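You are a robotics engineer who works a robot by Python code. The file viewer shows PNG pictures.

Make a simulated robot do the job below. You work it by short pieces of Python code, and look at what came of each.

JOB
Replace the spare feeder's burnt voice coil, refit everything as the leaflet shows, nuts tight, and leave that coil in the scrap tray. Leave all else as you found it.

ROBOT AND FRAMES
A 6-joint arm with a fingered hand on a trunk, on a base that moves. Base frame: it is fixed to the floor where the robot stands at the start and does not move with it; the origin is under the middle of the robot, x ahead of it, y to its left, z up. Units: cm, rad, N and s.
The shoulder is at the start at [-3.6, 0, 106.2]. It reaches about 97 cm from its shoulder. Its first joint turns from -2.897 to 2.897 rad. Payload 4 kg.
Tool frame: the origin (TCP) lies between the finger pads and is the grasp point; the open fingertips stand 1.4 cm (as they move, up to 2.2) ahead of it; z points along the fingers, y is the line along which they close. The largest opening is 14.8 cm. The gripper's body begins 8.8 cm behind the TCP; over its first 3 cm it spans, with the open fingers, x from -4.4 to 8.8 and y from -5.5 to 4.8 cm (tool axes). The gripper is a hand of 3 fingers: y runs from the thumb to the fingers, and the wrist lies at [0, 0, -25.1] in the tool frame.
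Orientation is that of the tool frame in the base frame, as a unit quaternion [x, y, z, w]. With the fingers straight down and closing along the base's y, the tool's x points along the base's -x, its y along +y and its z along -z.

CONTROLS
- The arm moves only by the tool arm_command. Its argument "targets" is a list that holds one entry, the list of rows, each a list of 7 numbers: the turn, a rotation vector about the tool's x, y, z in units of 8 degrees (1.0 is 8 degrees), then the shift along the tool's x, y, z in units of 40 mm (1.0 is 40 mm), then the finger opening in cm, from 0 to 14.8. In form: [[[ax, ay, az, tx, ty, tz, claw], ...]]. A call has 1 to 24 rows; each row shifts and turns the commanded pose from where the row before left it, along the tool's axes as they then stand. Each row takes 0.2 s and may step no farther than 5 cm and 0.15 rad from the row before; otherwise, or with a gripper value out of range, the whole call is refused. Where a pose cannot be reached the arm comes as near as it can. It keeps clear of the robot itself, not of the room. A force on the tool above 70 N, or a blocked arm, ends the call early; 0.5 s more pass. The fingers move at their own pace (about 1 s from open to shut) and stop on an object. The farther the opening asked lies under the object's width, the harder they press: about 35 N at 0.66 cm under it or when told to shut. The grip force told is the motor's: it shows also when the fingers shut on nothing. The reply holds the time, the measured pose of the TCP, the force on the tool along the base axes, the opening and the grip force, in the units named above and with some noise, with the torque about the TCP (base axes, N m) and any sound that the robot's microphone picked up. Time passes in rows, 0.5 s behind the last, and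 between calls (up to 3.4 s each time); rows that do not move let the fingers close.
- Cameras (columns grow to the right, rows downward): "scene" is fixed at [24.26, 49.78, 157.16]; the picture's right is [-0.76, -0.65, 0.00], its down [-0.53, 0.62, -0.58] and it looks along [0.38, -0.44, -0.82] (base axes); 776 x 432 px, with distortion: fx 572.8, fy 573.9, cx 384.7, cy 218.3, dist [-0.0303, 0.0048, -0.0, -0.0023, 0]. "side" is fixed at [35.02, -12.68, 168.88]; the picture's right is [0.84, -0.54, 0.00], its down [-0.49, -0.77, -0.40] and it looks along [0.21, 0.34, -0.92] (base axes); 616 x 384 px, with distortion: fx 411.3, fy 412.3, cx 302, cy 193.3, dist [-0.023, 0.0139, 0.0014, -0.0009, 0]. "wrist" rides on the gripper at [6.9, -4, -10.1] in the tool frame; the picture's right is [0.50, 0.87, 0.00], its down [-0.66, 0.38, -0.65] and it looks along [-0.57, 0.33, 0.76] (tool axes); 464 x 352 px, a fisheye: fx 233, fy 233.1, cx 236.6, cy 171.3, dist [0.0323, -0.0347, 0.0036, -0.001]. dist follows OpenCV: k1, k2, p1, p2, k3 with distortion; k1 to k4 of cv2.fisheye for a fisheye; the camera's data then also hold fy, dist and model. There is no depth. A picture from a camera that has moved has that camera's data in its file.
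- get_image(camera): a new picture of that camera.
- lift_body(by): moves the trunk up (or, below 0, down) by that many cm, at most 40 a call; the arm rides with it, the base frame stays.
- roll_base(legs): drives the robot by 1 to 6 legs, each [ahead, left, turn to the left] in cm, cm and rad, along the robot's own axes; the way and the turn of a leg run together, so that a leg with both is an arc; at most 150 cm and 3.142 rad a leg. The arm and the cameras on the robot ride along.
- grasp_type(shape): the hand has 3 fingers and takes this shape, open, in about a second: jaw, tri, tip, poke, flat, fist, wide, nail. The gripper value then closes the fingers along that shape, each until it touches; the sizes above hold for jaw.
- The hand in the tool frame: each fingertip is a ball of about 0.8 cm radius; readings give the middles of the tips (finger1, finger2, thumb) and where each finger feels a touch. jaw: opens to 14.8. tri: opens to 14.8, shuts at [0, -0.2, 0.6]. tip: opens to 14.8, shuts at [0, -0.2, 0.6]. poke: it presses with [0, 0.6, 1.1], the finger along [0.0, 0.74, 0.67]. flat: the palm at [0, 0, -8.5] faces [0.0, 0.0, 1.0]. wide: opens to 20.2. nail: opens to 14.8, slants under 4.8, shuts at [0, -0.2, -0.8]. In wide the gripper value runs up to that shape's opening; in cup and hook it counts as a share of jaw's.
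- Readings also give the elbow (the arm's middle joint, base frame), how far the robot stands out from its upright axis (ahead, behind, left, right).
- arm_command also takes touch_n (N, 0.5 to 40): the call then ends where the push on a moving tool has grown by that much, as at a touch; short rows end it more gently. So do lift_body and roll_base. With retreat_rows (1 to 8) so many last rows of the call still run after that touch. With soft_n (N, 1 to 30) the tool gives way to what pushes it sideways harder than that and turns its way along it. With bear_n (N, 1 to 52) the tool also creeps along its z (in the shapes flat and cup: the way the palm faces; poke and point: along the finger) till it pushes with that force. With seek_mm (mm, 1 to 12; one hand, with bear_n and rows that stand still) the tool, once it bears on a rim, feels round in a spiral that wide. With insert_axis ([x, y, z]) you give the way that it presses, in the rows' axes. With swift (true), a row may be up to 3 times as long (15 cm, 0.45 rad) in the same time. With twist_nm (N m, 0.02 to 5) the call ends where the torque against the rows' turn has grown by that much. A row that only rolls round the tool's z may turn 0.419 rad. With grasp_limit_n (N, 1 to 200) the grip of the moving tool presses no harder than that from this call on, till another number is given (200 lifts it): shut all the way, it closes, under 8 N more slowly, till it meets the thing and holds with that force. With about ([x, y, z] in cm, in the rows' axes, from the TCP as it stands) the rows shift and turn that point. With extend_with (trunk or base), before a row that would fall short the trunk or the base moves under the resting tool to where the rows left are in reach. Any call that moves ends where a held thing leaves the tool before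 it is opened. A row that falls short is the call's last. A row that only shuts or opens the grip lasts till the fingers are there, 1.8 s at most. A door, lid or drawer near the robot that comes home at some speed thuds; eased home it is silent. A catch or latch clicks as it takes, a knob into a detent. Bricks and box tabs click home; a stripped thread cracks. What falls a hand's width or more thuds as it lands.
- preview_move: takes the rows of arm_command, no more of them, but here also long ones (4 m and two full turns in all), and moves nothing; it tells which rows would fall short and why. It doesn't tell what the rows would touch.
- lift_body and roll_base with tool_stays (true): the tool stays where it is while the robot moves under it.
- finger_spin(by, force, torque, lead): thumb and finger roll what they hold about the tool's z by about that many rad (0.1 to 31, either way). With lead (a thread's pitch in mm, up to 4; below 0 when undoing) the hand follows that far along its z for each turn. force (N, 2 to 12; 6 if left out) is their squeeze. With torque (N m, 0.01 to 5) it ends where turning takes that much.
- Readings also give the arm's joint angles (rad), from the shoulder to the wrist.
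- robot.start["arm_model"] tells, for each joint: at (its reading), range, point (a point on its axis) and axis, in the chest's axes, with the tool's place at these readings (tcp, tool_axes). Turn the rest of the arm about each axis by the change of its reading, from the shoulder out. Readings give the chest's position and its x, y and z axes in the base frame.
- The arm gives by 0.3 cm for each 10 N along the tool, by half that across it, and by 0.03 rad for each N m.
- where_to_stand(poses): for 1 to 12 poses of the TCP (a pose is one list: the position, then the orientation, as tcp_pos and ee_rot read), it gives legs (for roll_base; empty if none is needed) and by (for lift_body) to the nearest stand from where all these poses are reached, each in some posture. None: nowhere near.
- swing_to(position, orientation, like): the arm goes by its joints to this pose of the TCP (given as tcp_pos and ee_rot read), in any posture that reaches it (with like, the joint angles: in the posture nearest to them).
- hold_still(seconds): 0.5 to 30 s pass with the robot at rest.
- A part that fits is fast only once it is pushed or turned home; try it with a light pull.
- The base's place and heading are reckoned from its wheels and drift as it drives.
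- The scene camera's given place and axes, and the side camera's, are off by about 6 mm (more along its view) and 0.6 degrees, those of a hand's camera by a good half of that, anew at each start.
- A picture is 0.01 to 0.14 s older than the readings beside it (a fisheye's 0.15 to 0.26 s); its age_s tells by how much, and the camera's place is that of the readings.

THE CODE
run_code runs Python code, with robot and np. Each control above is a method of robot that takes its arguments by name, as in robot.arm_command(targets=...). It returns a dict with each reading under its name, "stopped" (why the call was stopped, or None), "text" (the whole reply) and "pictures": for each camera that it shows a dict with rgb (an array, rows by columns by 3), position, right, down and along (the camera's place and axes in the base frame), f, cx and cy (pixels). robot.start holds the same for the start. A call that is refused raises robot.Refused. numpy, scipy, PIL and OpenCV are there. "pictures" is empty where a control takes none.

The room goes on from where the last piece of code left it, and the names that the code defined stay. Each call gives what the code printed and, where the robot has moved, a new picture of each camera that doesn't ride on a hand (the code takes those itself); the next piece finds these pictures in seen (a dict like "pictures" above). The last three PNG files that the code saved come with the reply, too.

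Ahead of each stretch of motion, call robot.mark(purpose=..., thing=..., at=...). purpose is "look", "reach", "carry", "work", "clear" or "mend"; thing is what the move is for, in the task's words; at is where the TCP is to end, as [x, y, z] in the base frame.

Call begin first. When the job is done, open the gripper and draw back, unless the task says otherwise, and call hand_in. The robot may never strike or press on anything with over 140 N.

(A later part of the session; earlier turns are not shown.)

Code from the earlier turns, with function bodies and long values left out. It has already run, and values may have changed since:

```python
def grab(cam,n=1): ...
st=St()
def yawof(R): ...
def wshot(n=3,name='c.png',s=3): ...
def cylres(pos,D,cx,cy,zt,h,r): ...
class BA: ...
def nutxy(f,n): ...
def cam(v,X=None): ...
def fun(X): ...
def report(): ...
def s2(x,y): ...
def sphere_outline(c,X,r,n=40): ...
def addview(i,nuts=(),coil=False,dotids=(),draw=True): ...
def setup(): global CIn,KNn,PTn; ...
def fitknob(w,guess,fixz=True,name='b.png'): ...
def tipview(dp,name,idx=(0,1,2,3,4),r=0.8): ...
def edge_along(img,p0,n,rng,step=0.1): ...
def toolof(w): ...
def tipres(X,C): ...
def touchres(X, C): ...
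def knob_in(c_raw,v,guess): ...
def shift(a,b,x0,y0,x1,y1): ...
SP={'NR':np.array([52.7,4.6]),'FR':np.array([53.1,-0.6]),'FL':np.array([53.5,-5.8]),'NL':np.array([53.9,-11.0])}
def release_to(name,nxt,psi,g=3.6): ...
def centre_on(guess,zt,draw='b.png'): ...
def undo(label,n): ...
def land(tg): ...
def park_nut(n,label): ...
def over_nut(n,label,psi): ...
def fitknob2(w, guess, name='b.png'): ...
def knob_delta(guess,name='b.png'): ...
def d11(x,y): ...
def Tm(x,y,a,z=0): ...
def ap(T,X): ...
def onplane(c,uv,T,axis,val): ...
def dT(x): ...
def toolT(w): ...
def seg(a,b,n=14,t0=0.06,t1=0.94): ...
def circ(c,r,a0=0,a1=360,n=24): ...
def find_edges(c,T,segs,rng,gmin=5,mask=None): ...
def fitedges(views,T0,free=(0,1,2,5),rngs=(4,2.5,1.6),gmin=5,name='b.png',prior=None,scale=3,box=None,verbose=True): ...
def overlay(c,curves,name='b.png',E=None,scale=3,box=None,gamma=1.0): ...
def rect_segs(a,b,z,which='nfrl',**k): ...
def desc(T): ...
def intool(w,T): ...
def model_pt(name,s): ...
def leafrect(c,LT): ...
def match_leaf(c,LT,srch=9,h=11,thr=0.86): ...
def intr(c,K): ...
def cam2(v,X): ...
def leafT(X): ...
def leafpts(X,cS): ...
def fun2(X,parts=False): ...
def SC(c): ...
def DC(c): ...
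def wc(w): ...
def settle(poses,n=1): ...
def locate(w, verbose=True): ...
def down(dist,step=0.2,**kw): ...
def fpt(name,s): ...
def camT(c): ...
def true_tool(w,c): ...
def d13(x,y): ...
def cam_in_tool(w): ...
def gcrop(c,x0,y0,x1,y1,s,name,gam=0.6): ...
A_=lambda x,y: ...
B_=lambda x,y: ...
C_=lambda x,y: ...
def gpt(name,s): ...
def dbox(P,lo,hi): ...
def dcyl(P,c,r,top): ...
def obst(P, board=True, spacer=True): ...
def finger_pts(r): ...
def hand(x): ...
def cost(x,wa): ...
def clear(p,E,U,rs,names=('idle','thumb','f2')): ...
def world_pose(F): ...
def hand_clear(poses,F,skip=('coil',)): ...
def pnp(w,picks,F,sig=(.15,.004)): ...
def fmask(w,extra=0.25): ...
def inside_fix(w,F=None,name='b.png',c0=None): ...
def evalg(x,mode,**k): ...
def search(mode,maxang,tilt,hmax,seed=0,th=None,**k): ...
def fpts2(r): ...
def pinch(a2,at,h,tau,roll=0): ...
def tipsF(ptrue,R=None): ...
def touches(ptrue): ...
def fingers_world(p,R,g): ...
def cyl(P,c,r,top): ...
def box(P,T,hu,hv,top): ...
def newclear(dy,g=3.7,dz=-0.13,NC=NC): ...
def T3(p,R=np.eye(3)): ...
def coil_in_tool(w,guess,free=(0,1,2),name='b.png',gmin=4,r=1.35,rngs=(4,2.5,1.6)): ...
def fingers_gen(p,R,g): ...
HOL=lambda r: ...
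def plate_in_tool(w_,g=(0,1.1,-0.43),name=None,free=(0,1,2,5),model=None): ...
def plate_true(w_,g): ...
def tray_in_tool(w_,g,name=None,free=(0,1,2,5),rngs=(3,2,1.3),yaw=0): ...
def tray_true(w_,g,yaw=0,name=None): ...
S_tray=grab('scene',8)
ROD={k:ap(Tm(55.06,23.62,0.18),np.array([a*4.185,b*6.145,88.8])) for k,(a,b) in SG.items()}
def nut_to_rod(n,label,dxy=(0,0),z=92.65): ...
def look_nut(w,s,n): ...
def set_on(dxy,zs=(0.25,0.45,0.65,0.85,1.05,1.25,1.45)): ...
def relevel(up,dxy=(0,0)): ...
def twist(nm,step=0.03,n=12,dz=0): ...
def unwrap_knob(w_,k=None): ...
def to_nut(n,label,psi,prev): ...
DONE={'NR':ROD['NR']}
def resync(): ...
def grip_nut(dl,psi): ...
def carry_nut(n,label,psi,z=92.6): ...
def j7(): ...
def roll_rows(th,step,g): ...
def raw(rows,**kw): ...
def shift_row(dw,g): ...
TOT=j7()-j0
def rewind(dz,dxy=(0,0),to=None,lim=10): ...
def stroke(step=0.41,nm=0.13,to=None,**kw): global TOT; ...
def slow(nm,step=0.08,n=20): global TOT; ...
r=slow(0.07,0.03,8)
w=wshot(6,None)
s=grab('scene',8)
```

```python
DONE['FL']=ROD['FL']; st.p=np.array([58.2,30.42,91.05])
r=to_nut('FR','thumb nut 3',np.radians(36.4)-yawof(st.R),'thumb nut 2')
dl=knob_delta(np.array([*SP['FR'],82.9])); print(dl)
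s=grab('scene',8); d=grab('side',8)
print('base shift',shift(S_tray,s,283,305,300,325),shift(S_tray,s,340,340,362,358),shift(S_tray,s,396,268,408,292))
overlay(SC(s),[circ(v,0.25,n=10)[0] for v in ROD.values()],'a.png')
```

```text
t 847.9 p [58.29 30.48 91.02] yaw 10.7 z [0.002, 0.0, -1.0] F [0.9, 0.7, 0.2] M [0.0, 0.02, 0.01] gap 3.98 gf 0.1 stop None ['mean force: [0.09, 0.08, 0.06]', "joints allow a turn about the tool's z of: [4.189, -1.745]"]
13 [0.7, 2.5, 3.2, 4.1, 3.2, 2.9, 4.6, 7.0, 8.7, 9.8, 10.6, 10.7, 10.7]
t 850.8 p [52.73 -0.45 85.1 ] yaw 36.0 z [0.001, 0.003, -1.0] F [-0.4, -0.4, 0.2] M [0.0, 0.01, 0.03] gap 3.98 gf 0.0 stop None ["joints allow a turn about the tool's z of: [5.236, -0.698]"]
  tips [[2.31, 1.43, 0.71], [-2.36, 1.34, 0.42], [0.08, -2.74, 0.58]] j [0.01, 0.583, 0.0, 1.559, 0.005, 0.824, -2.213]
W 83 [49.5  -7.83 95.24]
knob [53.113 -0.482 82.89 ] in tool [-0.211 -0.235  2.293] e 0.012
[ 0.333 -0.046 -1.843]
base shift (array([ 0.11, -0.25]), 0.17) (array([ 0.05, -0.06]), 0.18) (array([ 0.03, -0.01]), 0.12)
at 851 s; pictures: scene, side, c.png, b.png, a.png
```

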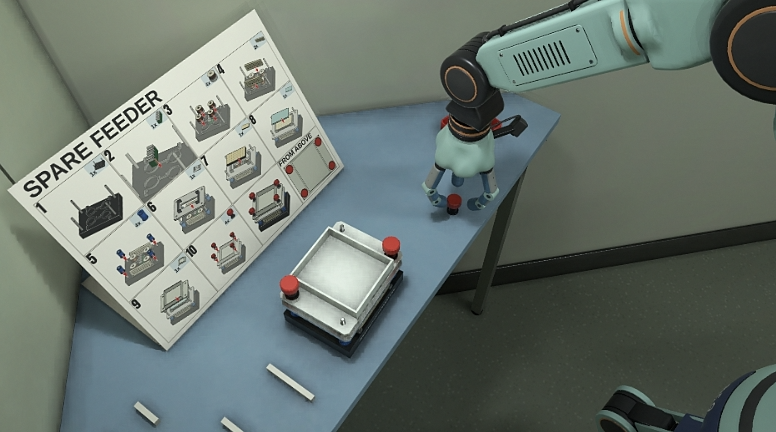

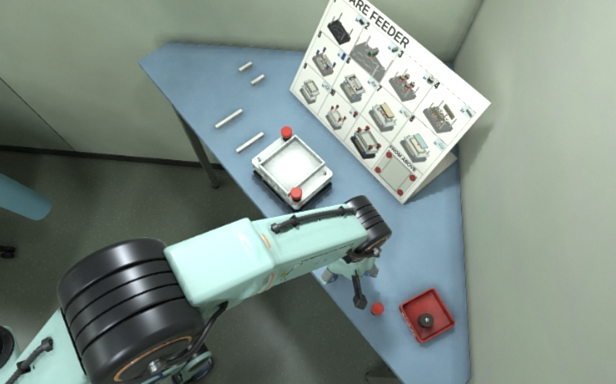

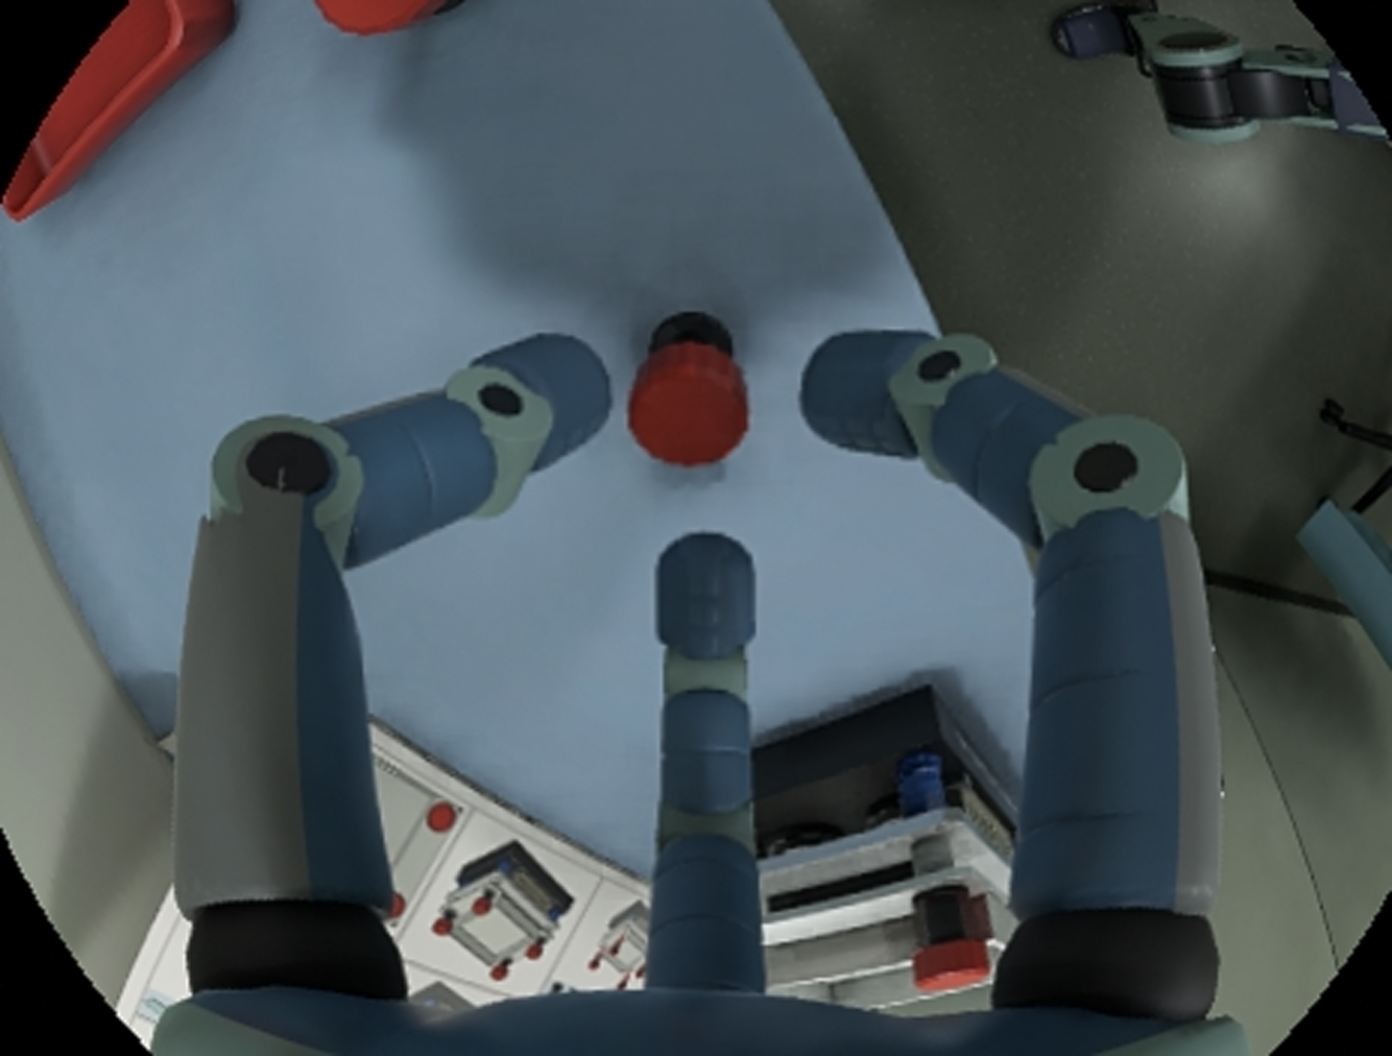

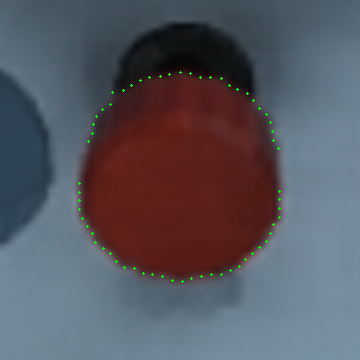

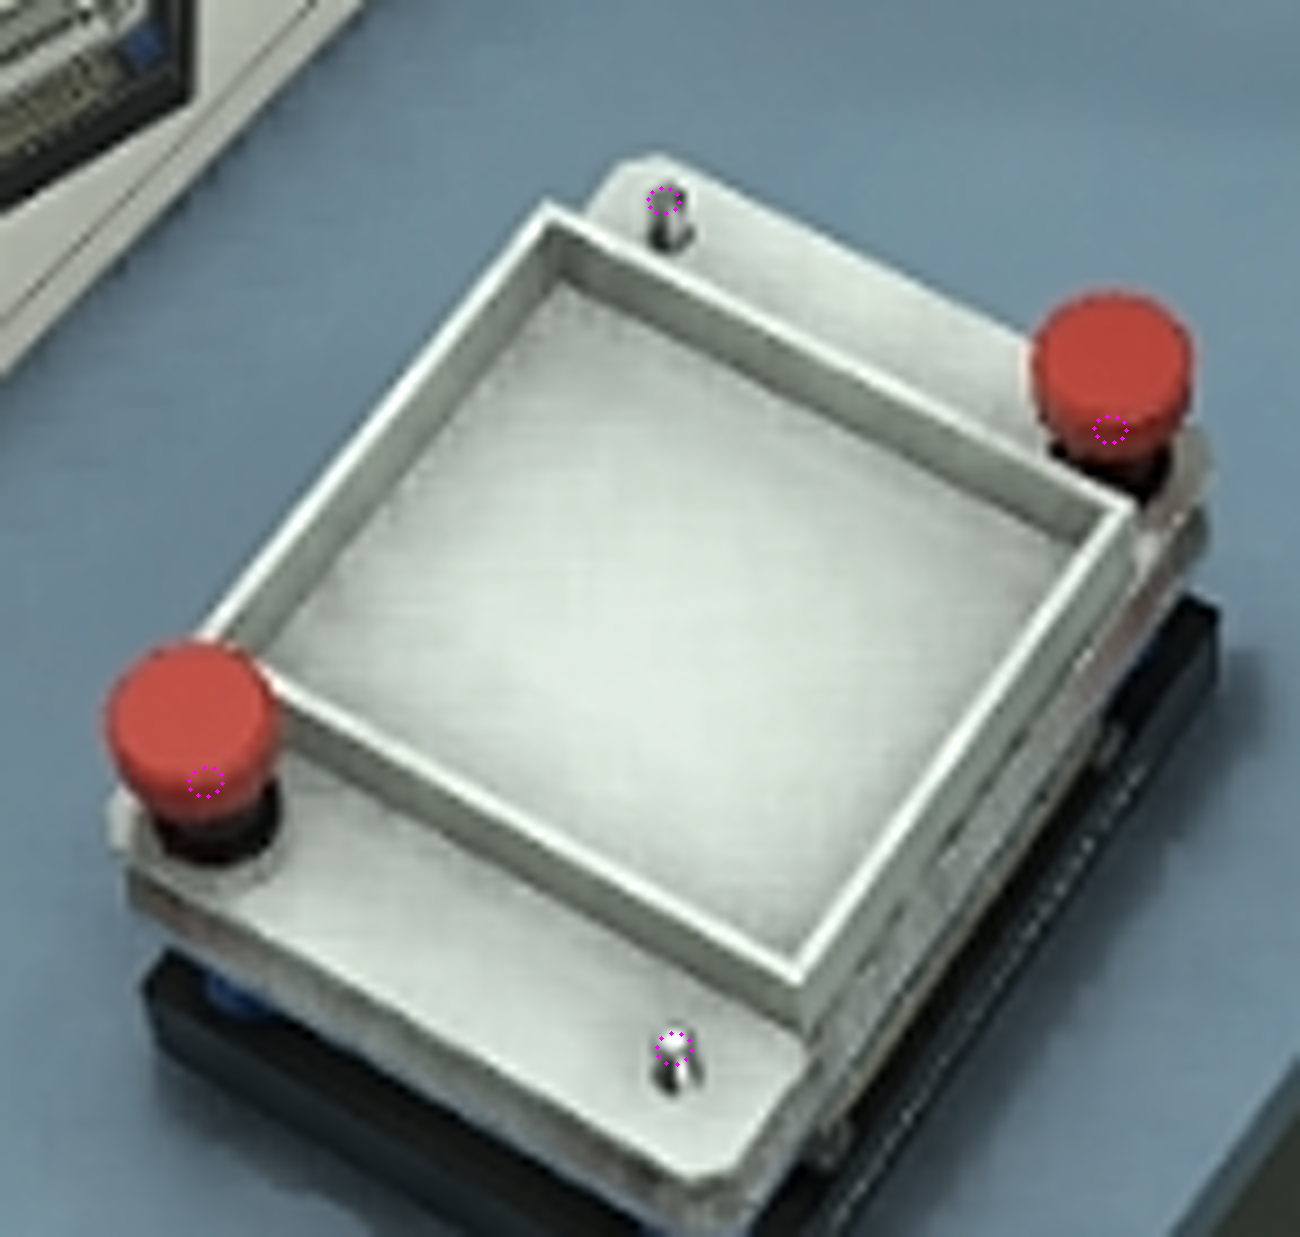

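```python
resync()
if grip_nut(dl,np.radians(36.4)):
    r=carry_nut('FR','thumb nut 3',np.radians(55))
    w=wshot(6,'c.png',3); s=grab('scene',8); c,Tt=look_nut(w,s,'FR')
```

```text
t 851.9 p [53.19 -0.55 83.08] yaw 36.5 z [-0.001, 0.002, -1.0] F [0.2, 0.2, 0.9] M [0.02, 0.01, 0.01] gap 3.98 gf 0.1 stop None ["joints allow a turn about the tool's z of: [5.236, -0.698]"]
t 853.4 p [53.18 -0.54 83.11] yaw 36.5 z [0.002, 0.001, -1.0] F [0.1, 0.2, -0.1] M [-0.02, -0.01, -0.01] gap 2.22 gf 6.5 stop None ['mean force: [-0.14, -0.1, 0.08]', 'touch: [[1.08, 0.67, 0.54], [-1.23, 0.7, 0.51], [-0.07, -1.17, 0.52]]', "joints allow a turn about the tool's z of: [5.236, -0.698]"]
  tips [[1.55, 0.88, 0.5], [-1.71, 1.07, 0.53], [0.02, -1.77, 0.45]] j [0.01, 0.623, 0.0, 1.548, 0.005, 0.796, -2.22]
10 nut clear 2.53 fingers clear 4.32
t 855.8 p [60.36 18.41 92.42] yaw 54.7 z [-0.002, -0.001, -1.0] F [-0.6, -0.1, -1.0] M [0.0, 0.0, 0.02] gap 2.2 gf 9.0 stop None ['touch: [[1.03, 0.7, 0.48], [-1.21, 0.73, 0.47], [-0.1, -1.07, 0.49]]', "joints allow a turn about the tool's z of: [5.236, -0.698]"]
  tips [[1.42, 0.96, 0.52], [-1.72, 0.91, 0.49], [0.04, -1.61, 0.52]] j [-0.293, 0.78, 0.0, 0.946, -0.052, 1.25, -2.222]
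W 84 [ 59.47  10.47 102.69]
leaflet 37 shift [ 0.087 -0.115  0.162] [0.001 0.003 0.002]
true tool pos [60.26 18.38 92.75] yaw 54.69 pitch 0.27 roll 0.18
at 856 s; pictures: scene, side, c.png, b.png
```

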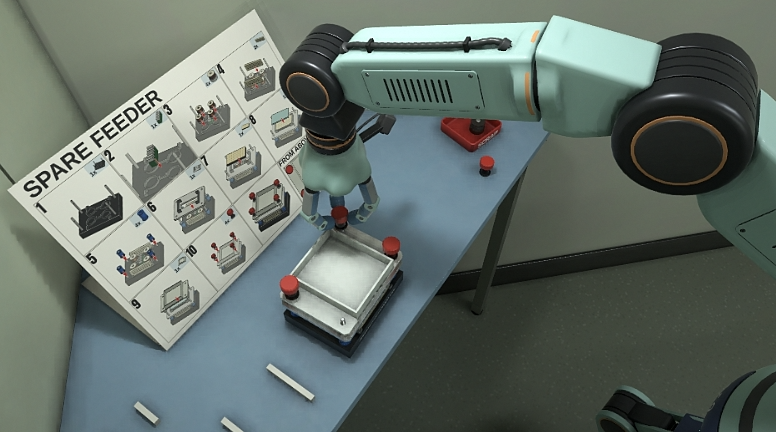

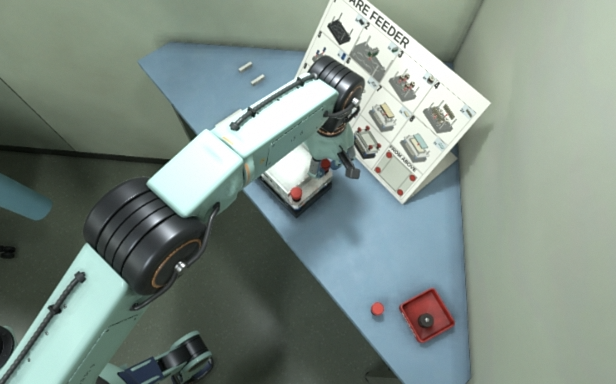

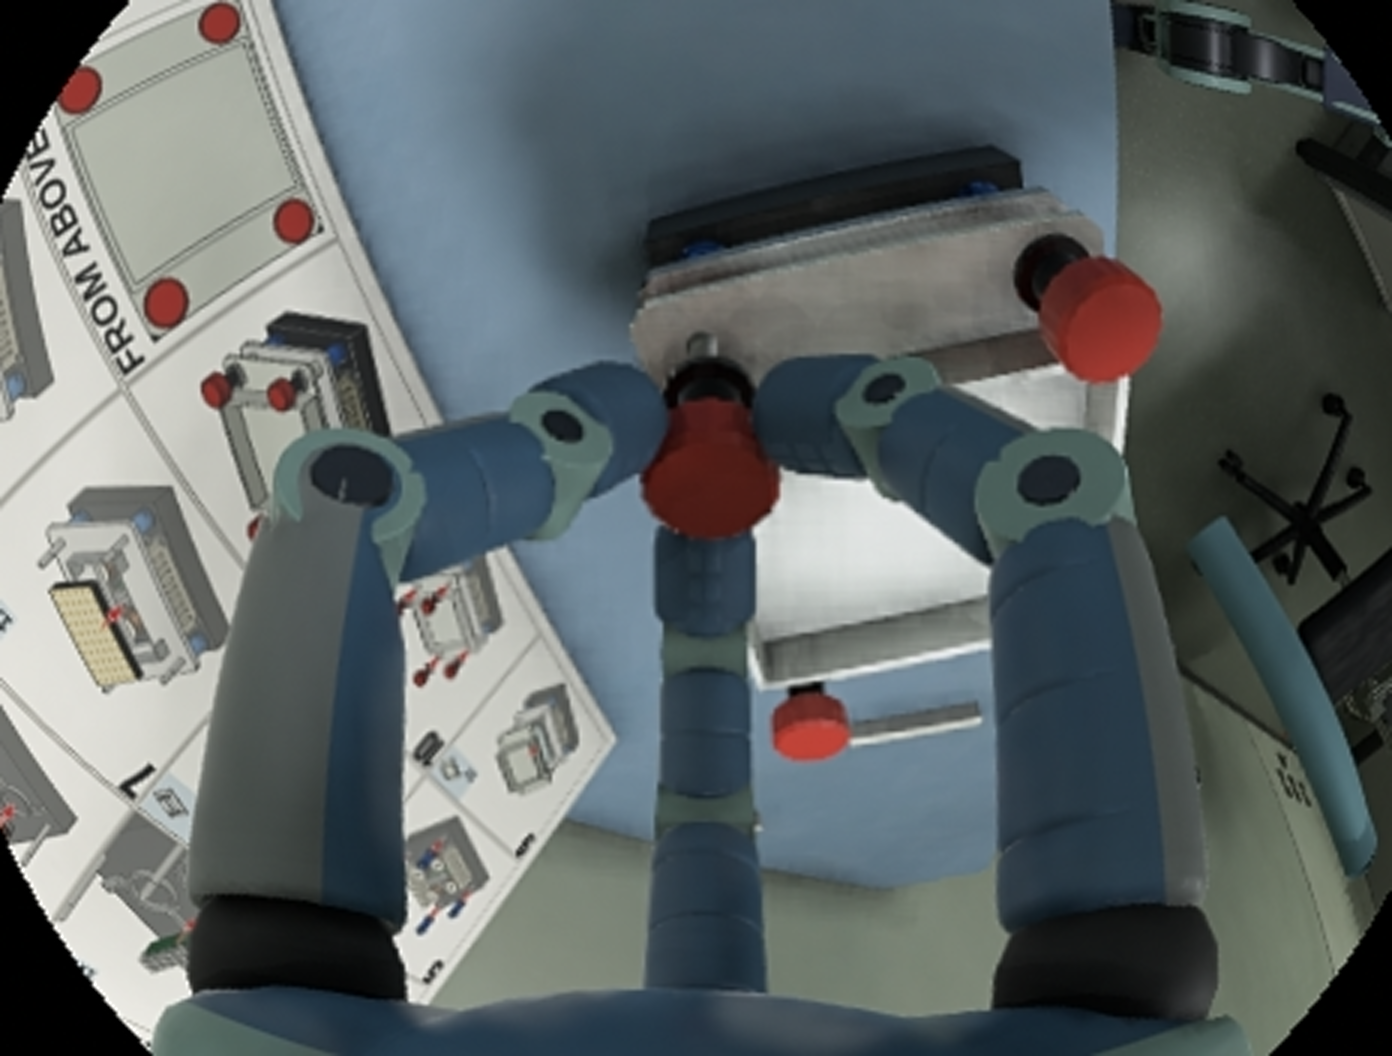

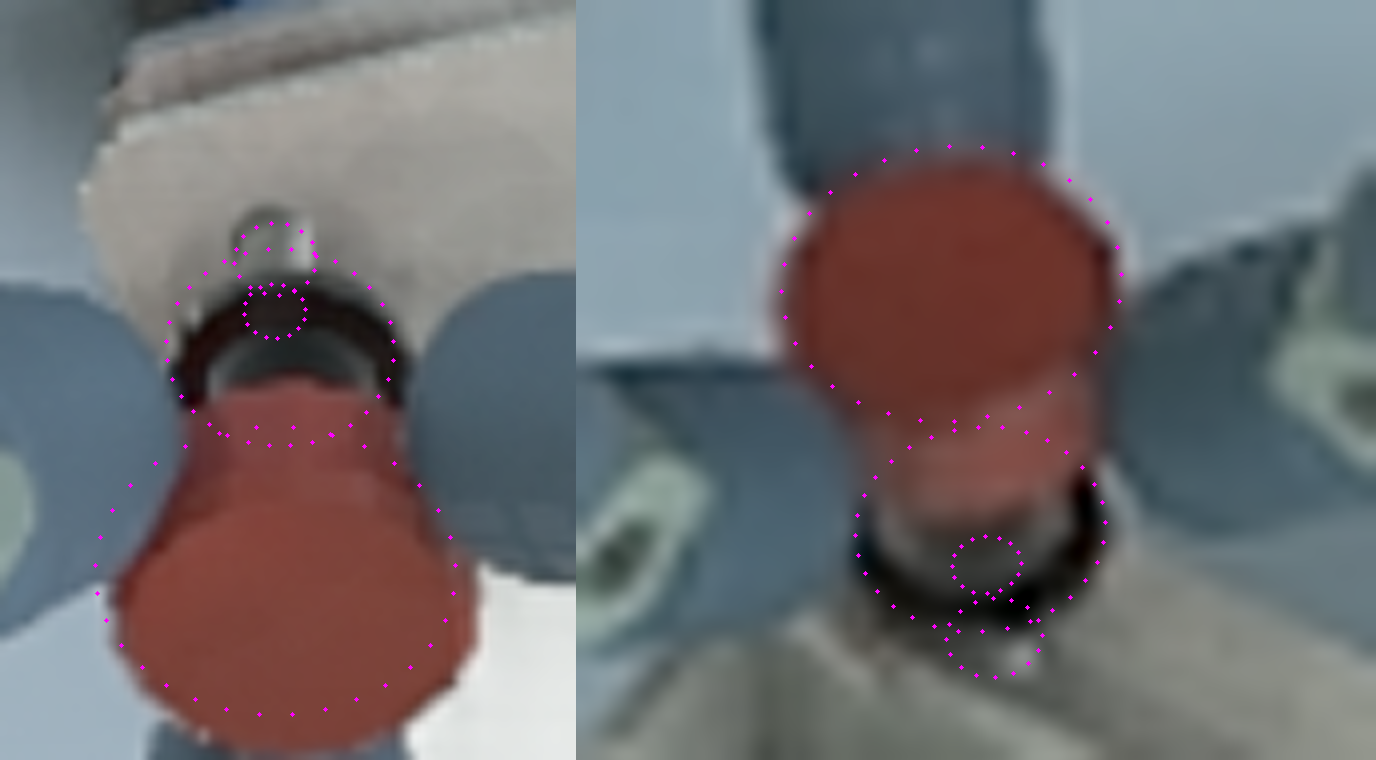

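```python
r=set_on((0.12,-0.2),zs=(0.15,0.4,0.6,0.8,1.0,1.2,1.4,1.6))
w=wshot(6,None); s=grab('scene',8); c,Tt=look_nut(w,s,'FR')
print(st.p)
```

```text
t 858.1 p [60.48 18.08 91.32] yaw 54.7 z [0.0, 0.0, -1.0] F [-0.1, 0.0, 1.5] M [0.04, 0.03, 0.01] gap 2.21 gf 9.3 stop stopped in row 8: the force on the tool changed by as much as was asked; the commanded pose now lies on the row's line, as far along as the tool got ['touch: [[1.03, 0.73, 0.56], [-1.21, 0.66, 0.5], [-0.05, -1.03, 0.53]]', "joints allow a turn about the tool's z of: [5.236, -0.698]", "stopped in row 8: the force on the tool changed by as much as was asked; the commanded pose now lies on the row's line, as far along as the tool got"]
  tips [[1.42, 0.96, 0.52], [-1.72, 0.91, 0.49], [0.04, -1.61, 0.52]] j [-0.286, 0.792, 0.0, 0.958, -0.051, 1.223, -2.225]
W 85 [ 59.69  10.24 101.28]
leaflet 33 shift [-0.053 -0.163  0.021] [-0.001 -0.002  0.   ]
true tool pos [60.41 18.13 91.23] yaw 54.61 pitch -0.08 roll -0.03
[60.398 18.124 91.22 ]
at 858 s; pictures: scene, side, b.png
```

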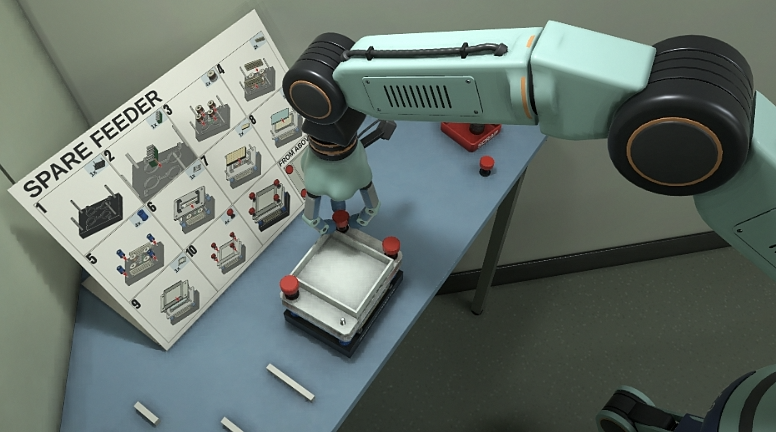

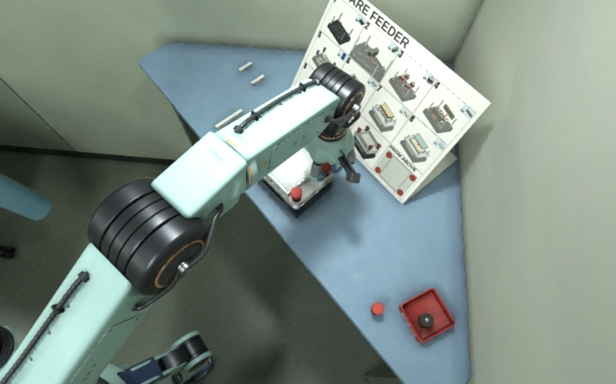

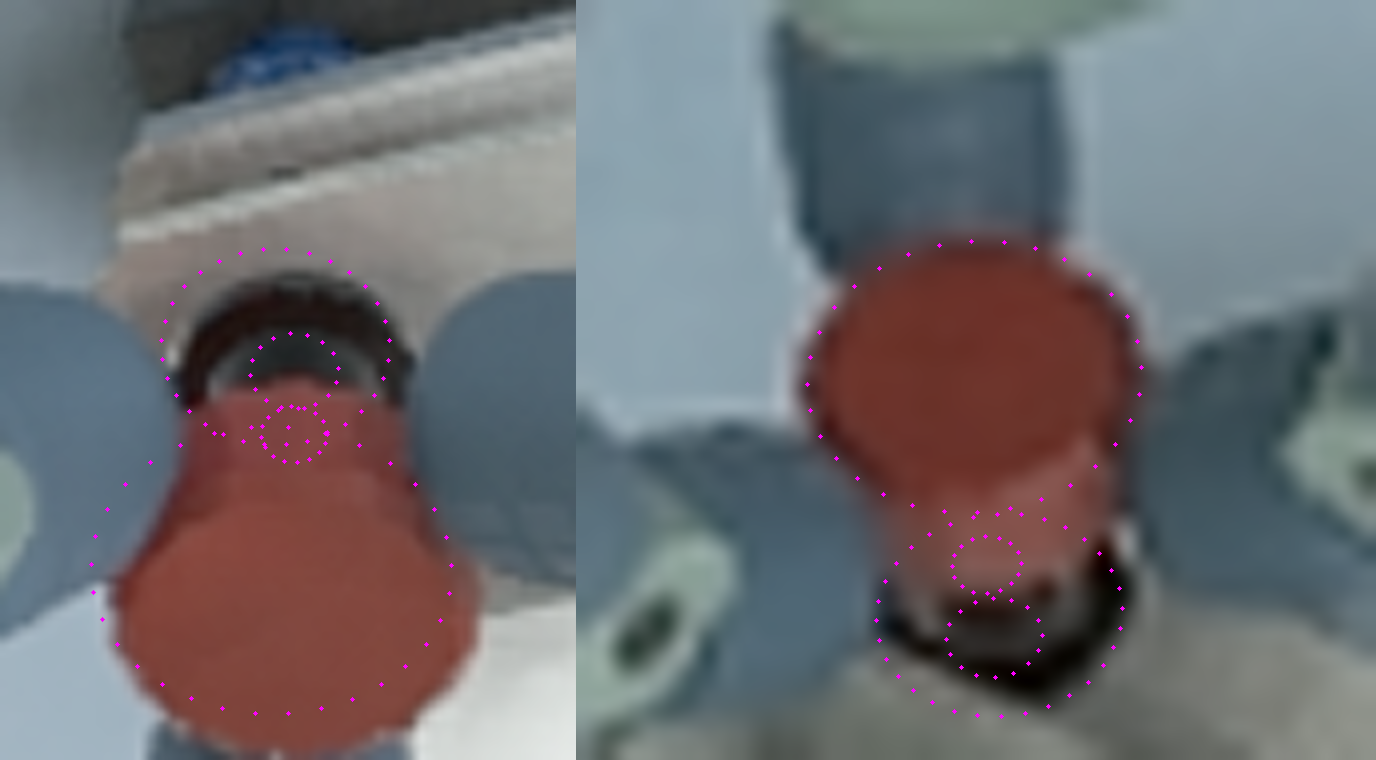

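```python
JM=2.84
robot.mark(purpose='work',thing='thumb nut 3',at=[*ROD['FR'][:2],91.2])
def first_stroke(a):
    global TOT
    a=np.array([a[0],a[1],0.]); p0,R0_=st.p.copy(),st.R.copy(); j0=j7()
    rows=[shift_row([0,0,-0.05],0)]+roll_rows(JM-j0,0.33,0)
    r=raw(rows,twist_nm=0.15,grasp_limit_n=10,about=[float(x) for x in a])
    if not r['stopped']: st.p=p0-[0,0,0.05]+R0_@a-st.R@a
    TOT=j7()-j0; print(TOT); return r,st.R@a
try:
    r,back=first_stroke((-0.07,0.15)); print(back,st.p)
    w=wshot(6,None); s=grab('scene',8); c,Tt=look_nut(w,s,'FR')
except robot.Refused as e: print('refused',e)
```

```text
t 862.0 p [60.67, 18.43, 91.19] j7 2.838 F [-0.3, 0.5, -0.3] M [-0.01, -0.01, 0.02] gap 2.28 gf 10.4 [[0.95, 0.69, 0.47], [-1.22, 0.81, 0.49], [0.11, -1.09, 0.48]] | None []
5.063000000000001
[-0.163 -0.028  0.   ] [60.478 18.295 91.17 ]
W 86 [ 67.73  14.8  101.07]
leaflet: too few 0
true tool pos [60.36 18.26 91.04] yaw 124.72 pitch -0.25 roll 0.26
at 862 s; pictures: scene, side, b.png
```

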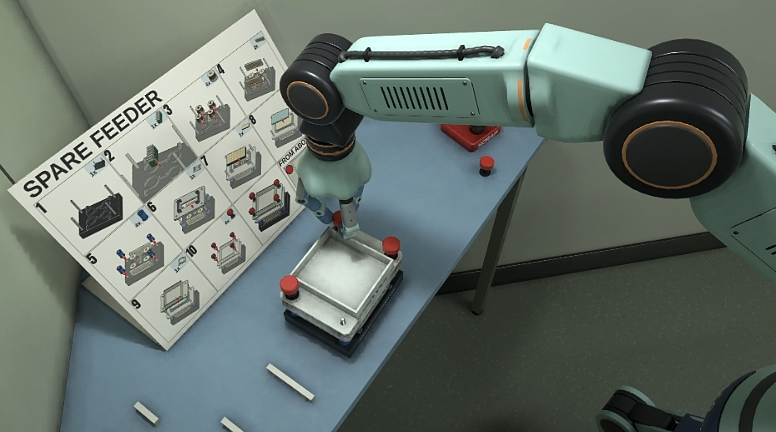

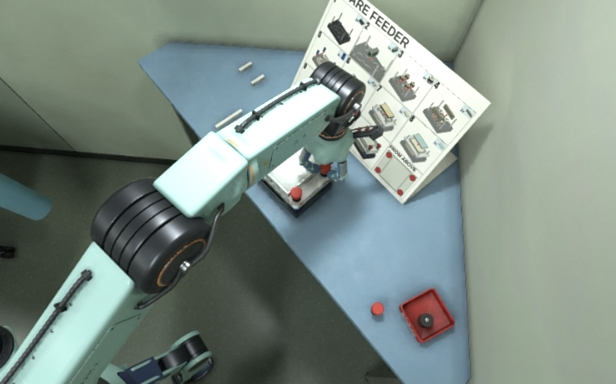

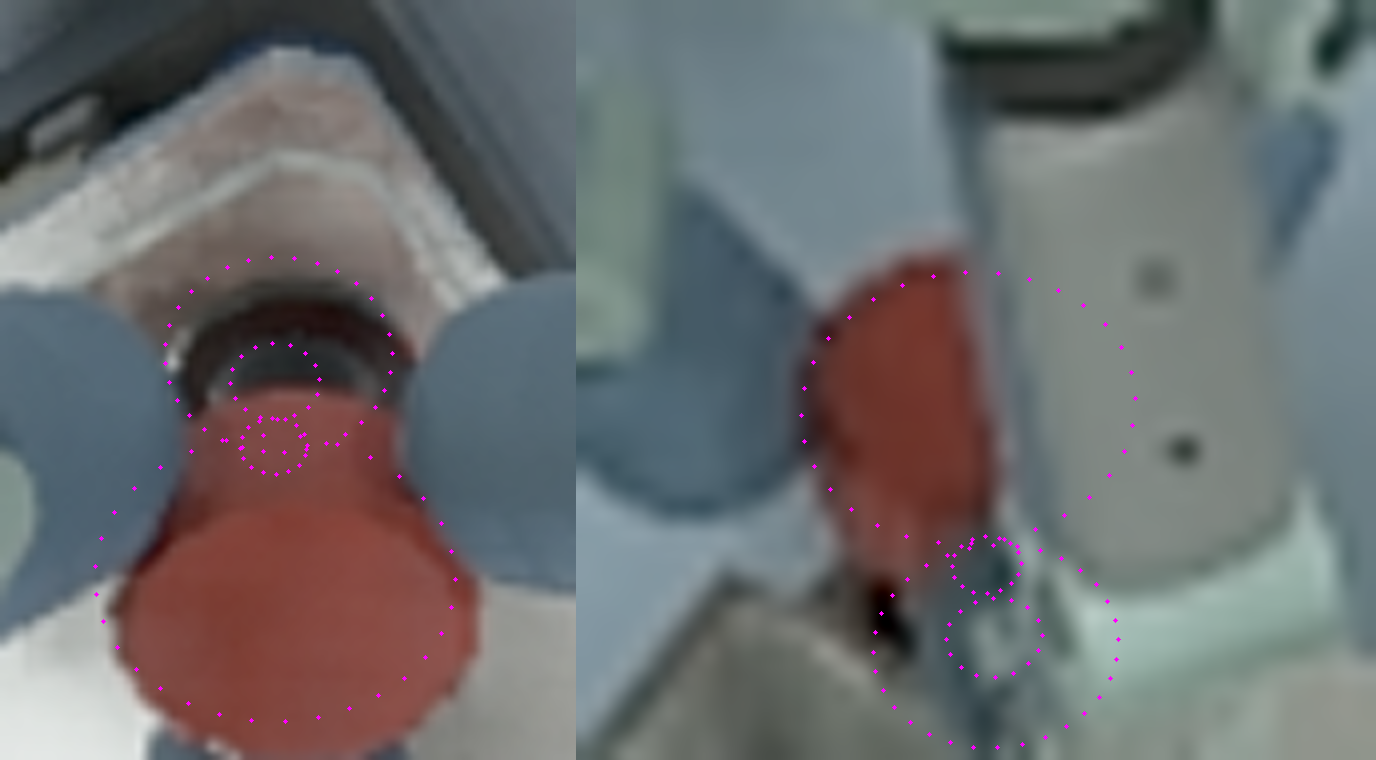

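```python
def rewind(dz,dxy=(0,0),to=None,lim=10):
    to=-JM if to is None else to
    rows=[[0,0,0,0,0,0,3.2]]
    if abs(dz)+abs(dxy[0])+abs(dxy[1])>0: rows.append(shift_row([dxy[0],dxy[1],-dz],3.2))
    return raw(rows+roll_rows(to-j7(),0.41,3.2)+[[0,0,0,0,0,0,0.0]],grasp_limit_n=lim)
for i,(dz,dxy,lim,step) in enumerate([(-0.13,back[:2],10,0.41),(0,(0,0),10,0.41),(0.06,(0,0),10,0.41)]):
    rewind(dz,dxy,lim=lim); r=stroke(step,0.14)
    if r['stopped'] or np.hypot(*r['ft_force'][:2])>5: break
w=wshot(6,None); s=grab('scene',8); c,Tt=look_nut(w,s,'FR')
```

```text
t 867.7 p [60.5, 18.32, 91.25] j7 -2.836 F [-1.5, 0.3, -0.5] M [-0.02, 0.01, 0.01] gap 2.11 gf 7.2 [[1.09, 0.6, 0.65], [-1.05, 0.64, 0.57], [0.09, -1.22, 0.51]] | None []
t 871.9 p [60.5, 18.31, 91.2] j7 2.836 F [-1.3, 1.7, -1.5] M [0.02, 0.03, 0.04] gap 2.1 gf 10.3 [[1.08, 0.4, 0.62], [-1.07, 0.59, 0.54], [0.06, -1.2, 0.58]] | None []
   turned in all 10.73 rad
t 878.0 p [60.49, 18.17, 91.28] j7 -2.838 F [0.4, -0.7, 1.7] M [0.03, 0.06, 0.01] gap 2.01 gf 6.8 [[0.98, 0.73, 0.63], [-1.14, 0.7, 0.59], [-0.02, -1.19, 0.7]] | None []
t 881.3 p [60.5, 18.28, 91.3] j7 2.845 F [-0.1, -1.1, -0.2] M [0.03, 0.03, -0.01] gap 2.05 gf 9.9 [[1.02, 0.64, 0.54], [-1.05, 0.7, 0.59], [0.06, -1.22, 0.51]] | None []
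   turned in all 16.42 rad
t 886.8 p [60.55, 18.22, 91.29] j7 -2.85 F [-1.3, -1.4, 0.4] M [-0.04, -0.01, -0.03] gap 2.19 gf 6.6 [[1.01, 0.68, 0.55], [-1.19, 0.63, 0.45], [-0.05, -1.13, 0.49]] | None []
t 890.3 p [60.55, 18.23, 91.26] j7 2.847 F [-0.7, -0.3, 0.8] M [0.01, 0.02, 0.03] gap 2.11 gf 6.6 [[1.0, 0.56, 0.58], [-1.12, 0.62, 0.6], [-0.15, -1.17, 0.49]] | None []
   turned in all 22.11 rad
W 87 [ 67.59  14.73 101.18]
leaflet 8 shift [0.009 0.144 0.072] [ 0.001  0.008 -0.014]
true tool pos [60.29 18.31 91.17] yaw 125.09 pitch -0.06 roll -0.17
at 890 s; pictures: scene, side, b.png
```

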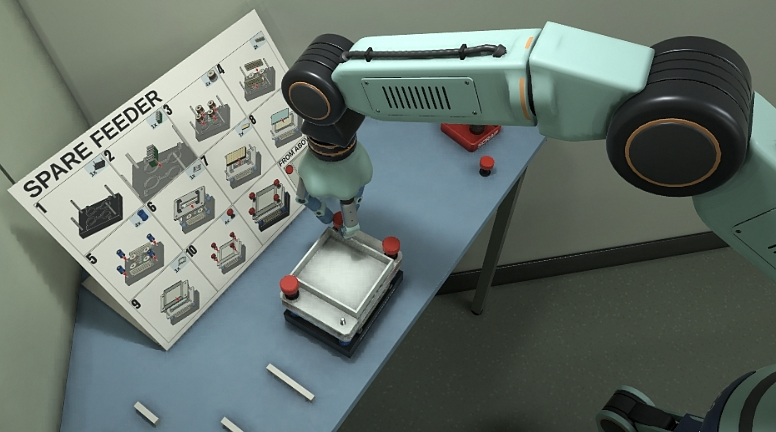

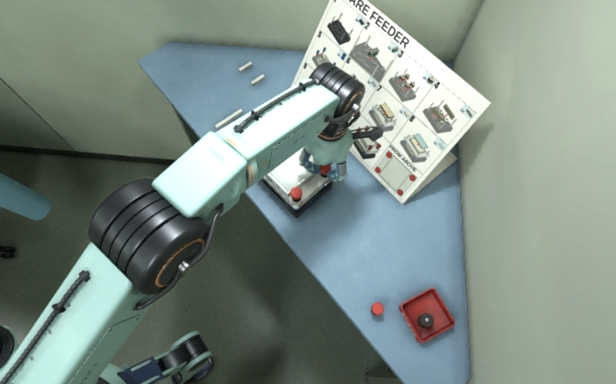

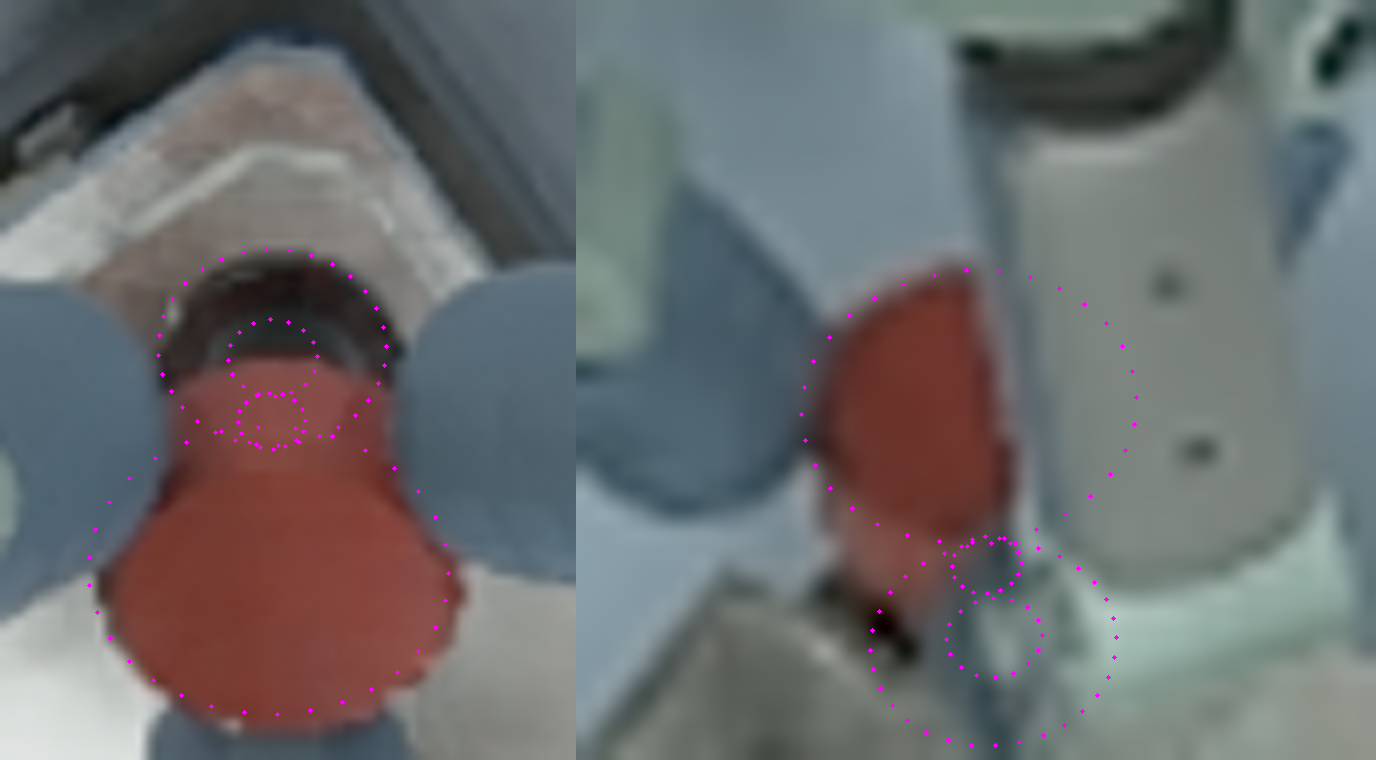

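```python
def last_stroke(fast,nm=0.28):
    global TOT
    j0=j7(); room=JM-j0; nf=max(1,int(round(fast/0.36))); a=[0.18]+[(fast-0.18)/nf]*nf
    ns=min(24-len(a),int(np.ceil((room-fast)/0.12))); a+=[(room-fast)/ns]*ns
    r=raw([[0,0,float(x/np.radians(8)),0,0,0,0.0] for x in a],twist_nm=nm); TOT+=j7()-j0; print('   turned in all %.2f rad'%TOT); return r
rewind(0.04,lim=18); r=last_stroke(4.2)
w=wshot(6,None); s=grab('scene',8); c,Tt=look_nut(w,s,'FR')
```

```text
t 896.3 p [60.5, 18.27, 91.01] j7 -2.841 F [2.8, 1.5, -1.2] M [-0.01, 0.0, 0.04] gap 1.85 gf 17.6 [[1.07, 0.59, 0.48], [-1.07, 0.62, 0.44], [-0.02, -1.17, 0.57]] | None []
t 902.3 p [60.51, 18.27, 90.98] j7 2.566 F [-0.5, 0.2, 0.4] M [0.02, 0.01, 0.28] gap 1.74 gf 18.0 [[1.06, 0.46, 0.46], [-1.12, 0.8, 0.56], [0.01, -1.15, 0.5]] | stopped in row 23: the torque grew by the amount asked; the commanded pose is now the measured one []
   turned in all 27.52 rad
W 88 [ 68.32  16.89 101.07]
leaflet 4 shift [0.031 0.033 0.041] [ 0.001 -0.001  0.   ]
true tool pos [60.35 18.28 91.06] yaw 140.45 pitch -0.19 roll 0.04
at 902 s; pictures: scene, side, b.png
```

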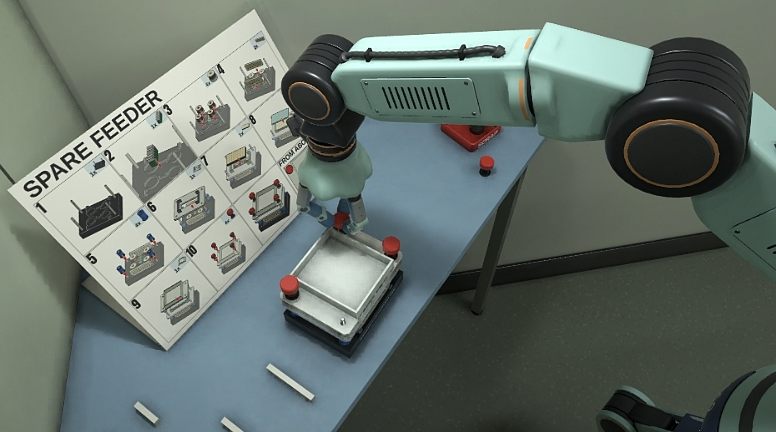

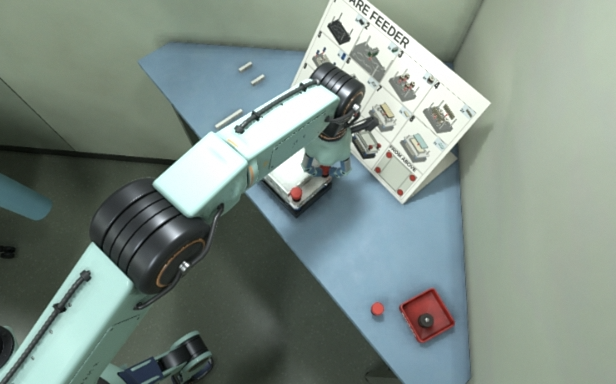

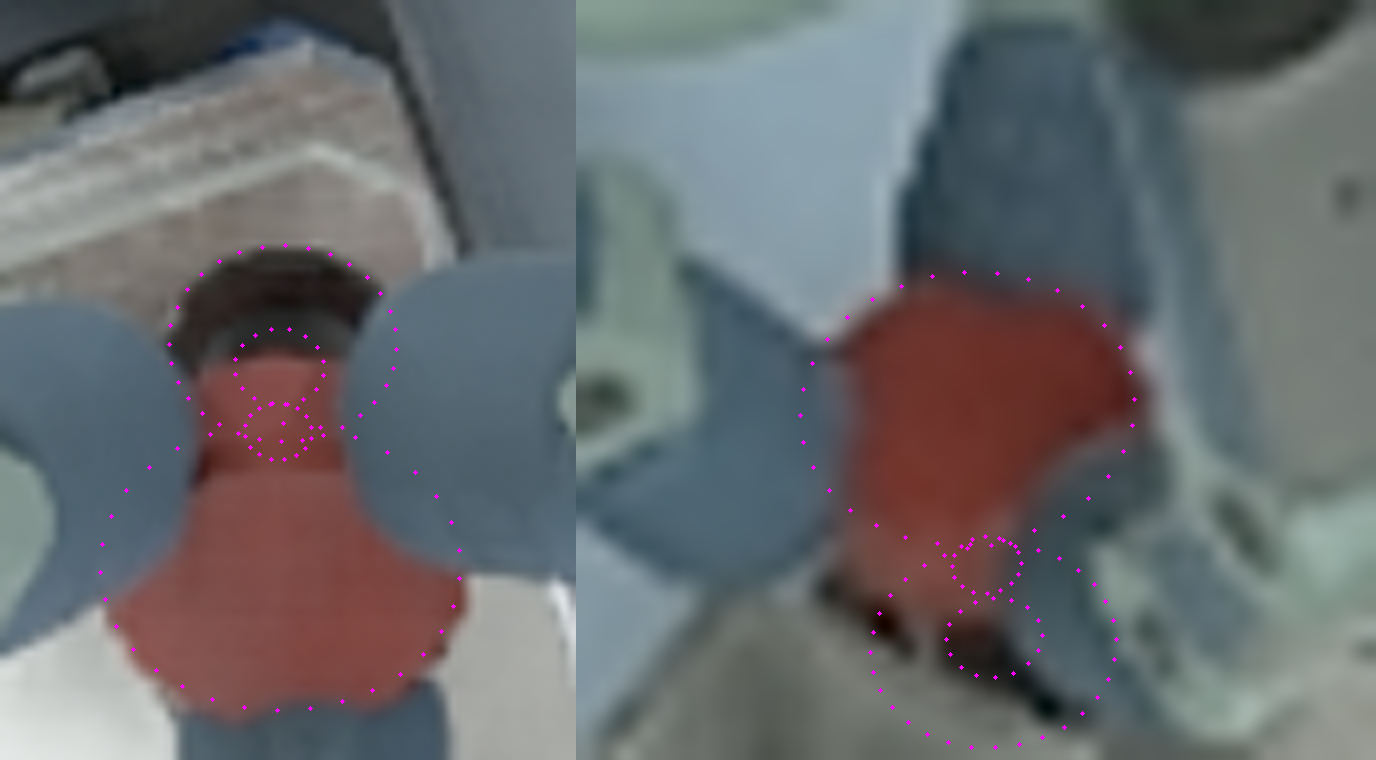

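```python
r=slow(0.06,0.03,7)
```

```text
t 903.6 p [60.51, 18.23, 90.99] j7 2.62 F [-0.2, 0.1, -0.1] M [0.01, 0.03, 0.3] gap 1.75 gf 18.0 [[0.93, 0.56, 0.53], [-1.13, 0.72, 0.64], [0.01, -1.21, 0.59]] | stopped in row 3: the torque grew by the amount asked; the commanded pose is now the measured one []
   turned in all 27.58 rad
at 904 s; pictures: scene, side
```

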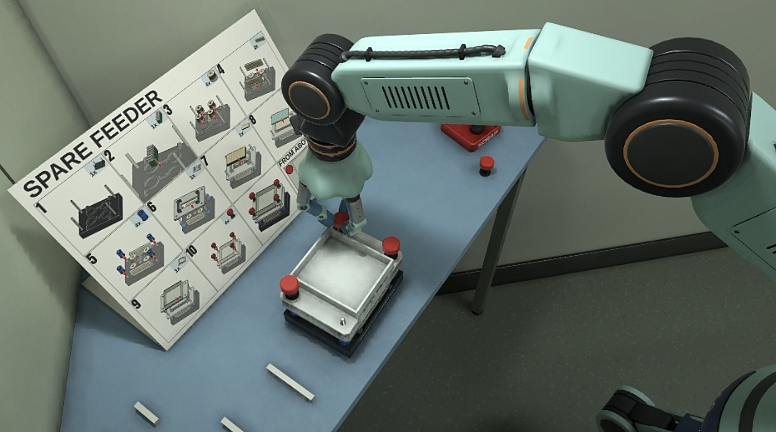

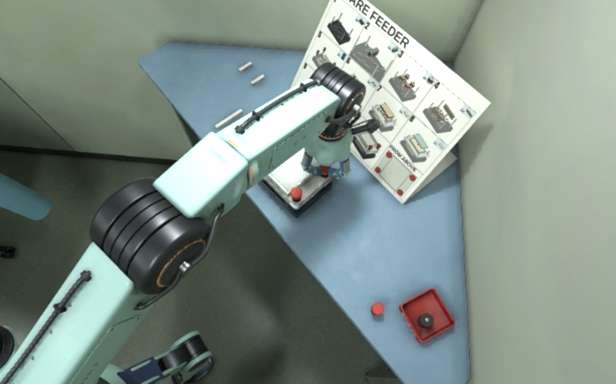

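```python
DONE['FR']=ROD['FR']
ps0=yawof(st.R); print(np.degrees(ps0))
r=to_nut('NL','thumb nut 4',(np.radians(-83.6)-ps0)%(2*np.pi),'thumb nut 3')
dl=knob_delta(np.array([*SP['NL'],82.9])); print(dl)
s=grab('scene',8); d=grab('side',8)
print('base shift',shift(S_tray,s,283,305,300,325),shift(S_tray,s,340,340,362,358),shift(S_tray,s,396,268,408,292))
overlay(SC(s),[circ(v,0.25,n=10)[0] for v in ROD.values()],'a.png')
```

```text
137.03592334738448
t 905.4 p [60.45 18.22 90.98] yaw 136.5 z [-0.007, 0.003, -1.0] F [-0.5, 0.1, 0.2] M [0.0, 0.0, 0.0] gap 3.8 gf 0.1 stop None ['mean force: [0.03, -0.12, 0.15]', "joints allow a turn about the tool's z of: [0.349, -5.585]"]
21 [0.4, 1.2, 2.4, 2.8, 2.9, 3.9, 5.4, 6.8, 7.8, 8.9, 10.2, 11.9, 13.8, 16.0, 18.4, 19.2, 20.0, 20.7, 21.0, 21.0, 21.0]
t 910.1 p [ 53.6  -10.91  85.05] yaw -84.3 z [-0.001, -0.001, -1.0] F [0.2, -0.7, 0.3] M [0.0, 0.03, -0.01] gap 3.8 gf 0.0 stop None ["joints allow a turn about the tool's z of: [3.316, -2.618]"]
  tips [[2.49, 1.31, 0.54], [-2.29, 1.4, 0.51], [0.02, -2.64, 0.63]] j [0.194, 0.628, 0.0, 1.477, 0.044, 0.869, -0.319]
W 89 [48.86 -4.45 95.16]
knob [ 54.017 -10.924  82.862] in tool [0.064 0.47  2.22 ] e 0.013
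[ 0.463  0.086 -1.77 ]
base shift (array([ 0.13, -0.24]), 0.17) (array([ 0.04, -0.1 ]), 0.19) (array([ 0.02, -0.01]), 0.14)
at 910 s; pictures: scene, side, c.png, b.png, a.png
```

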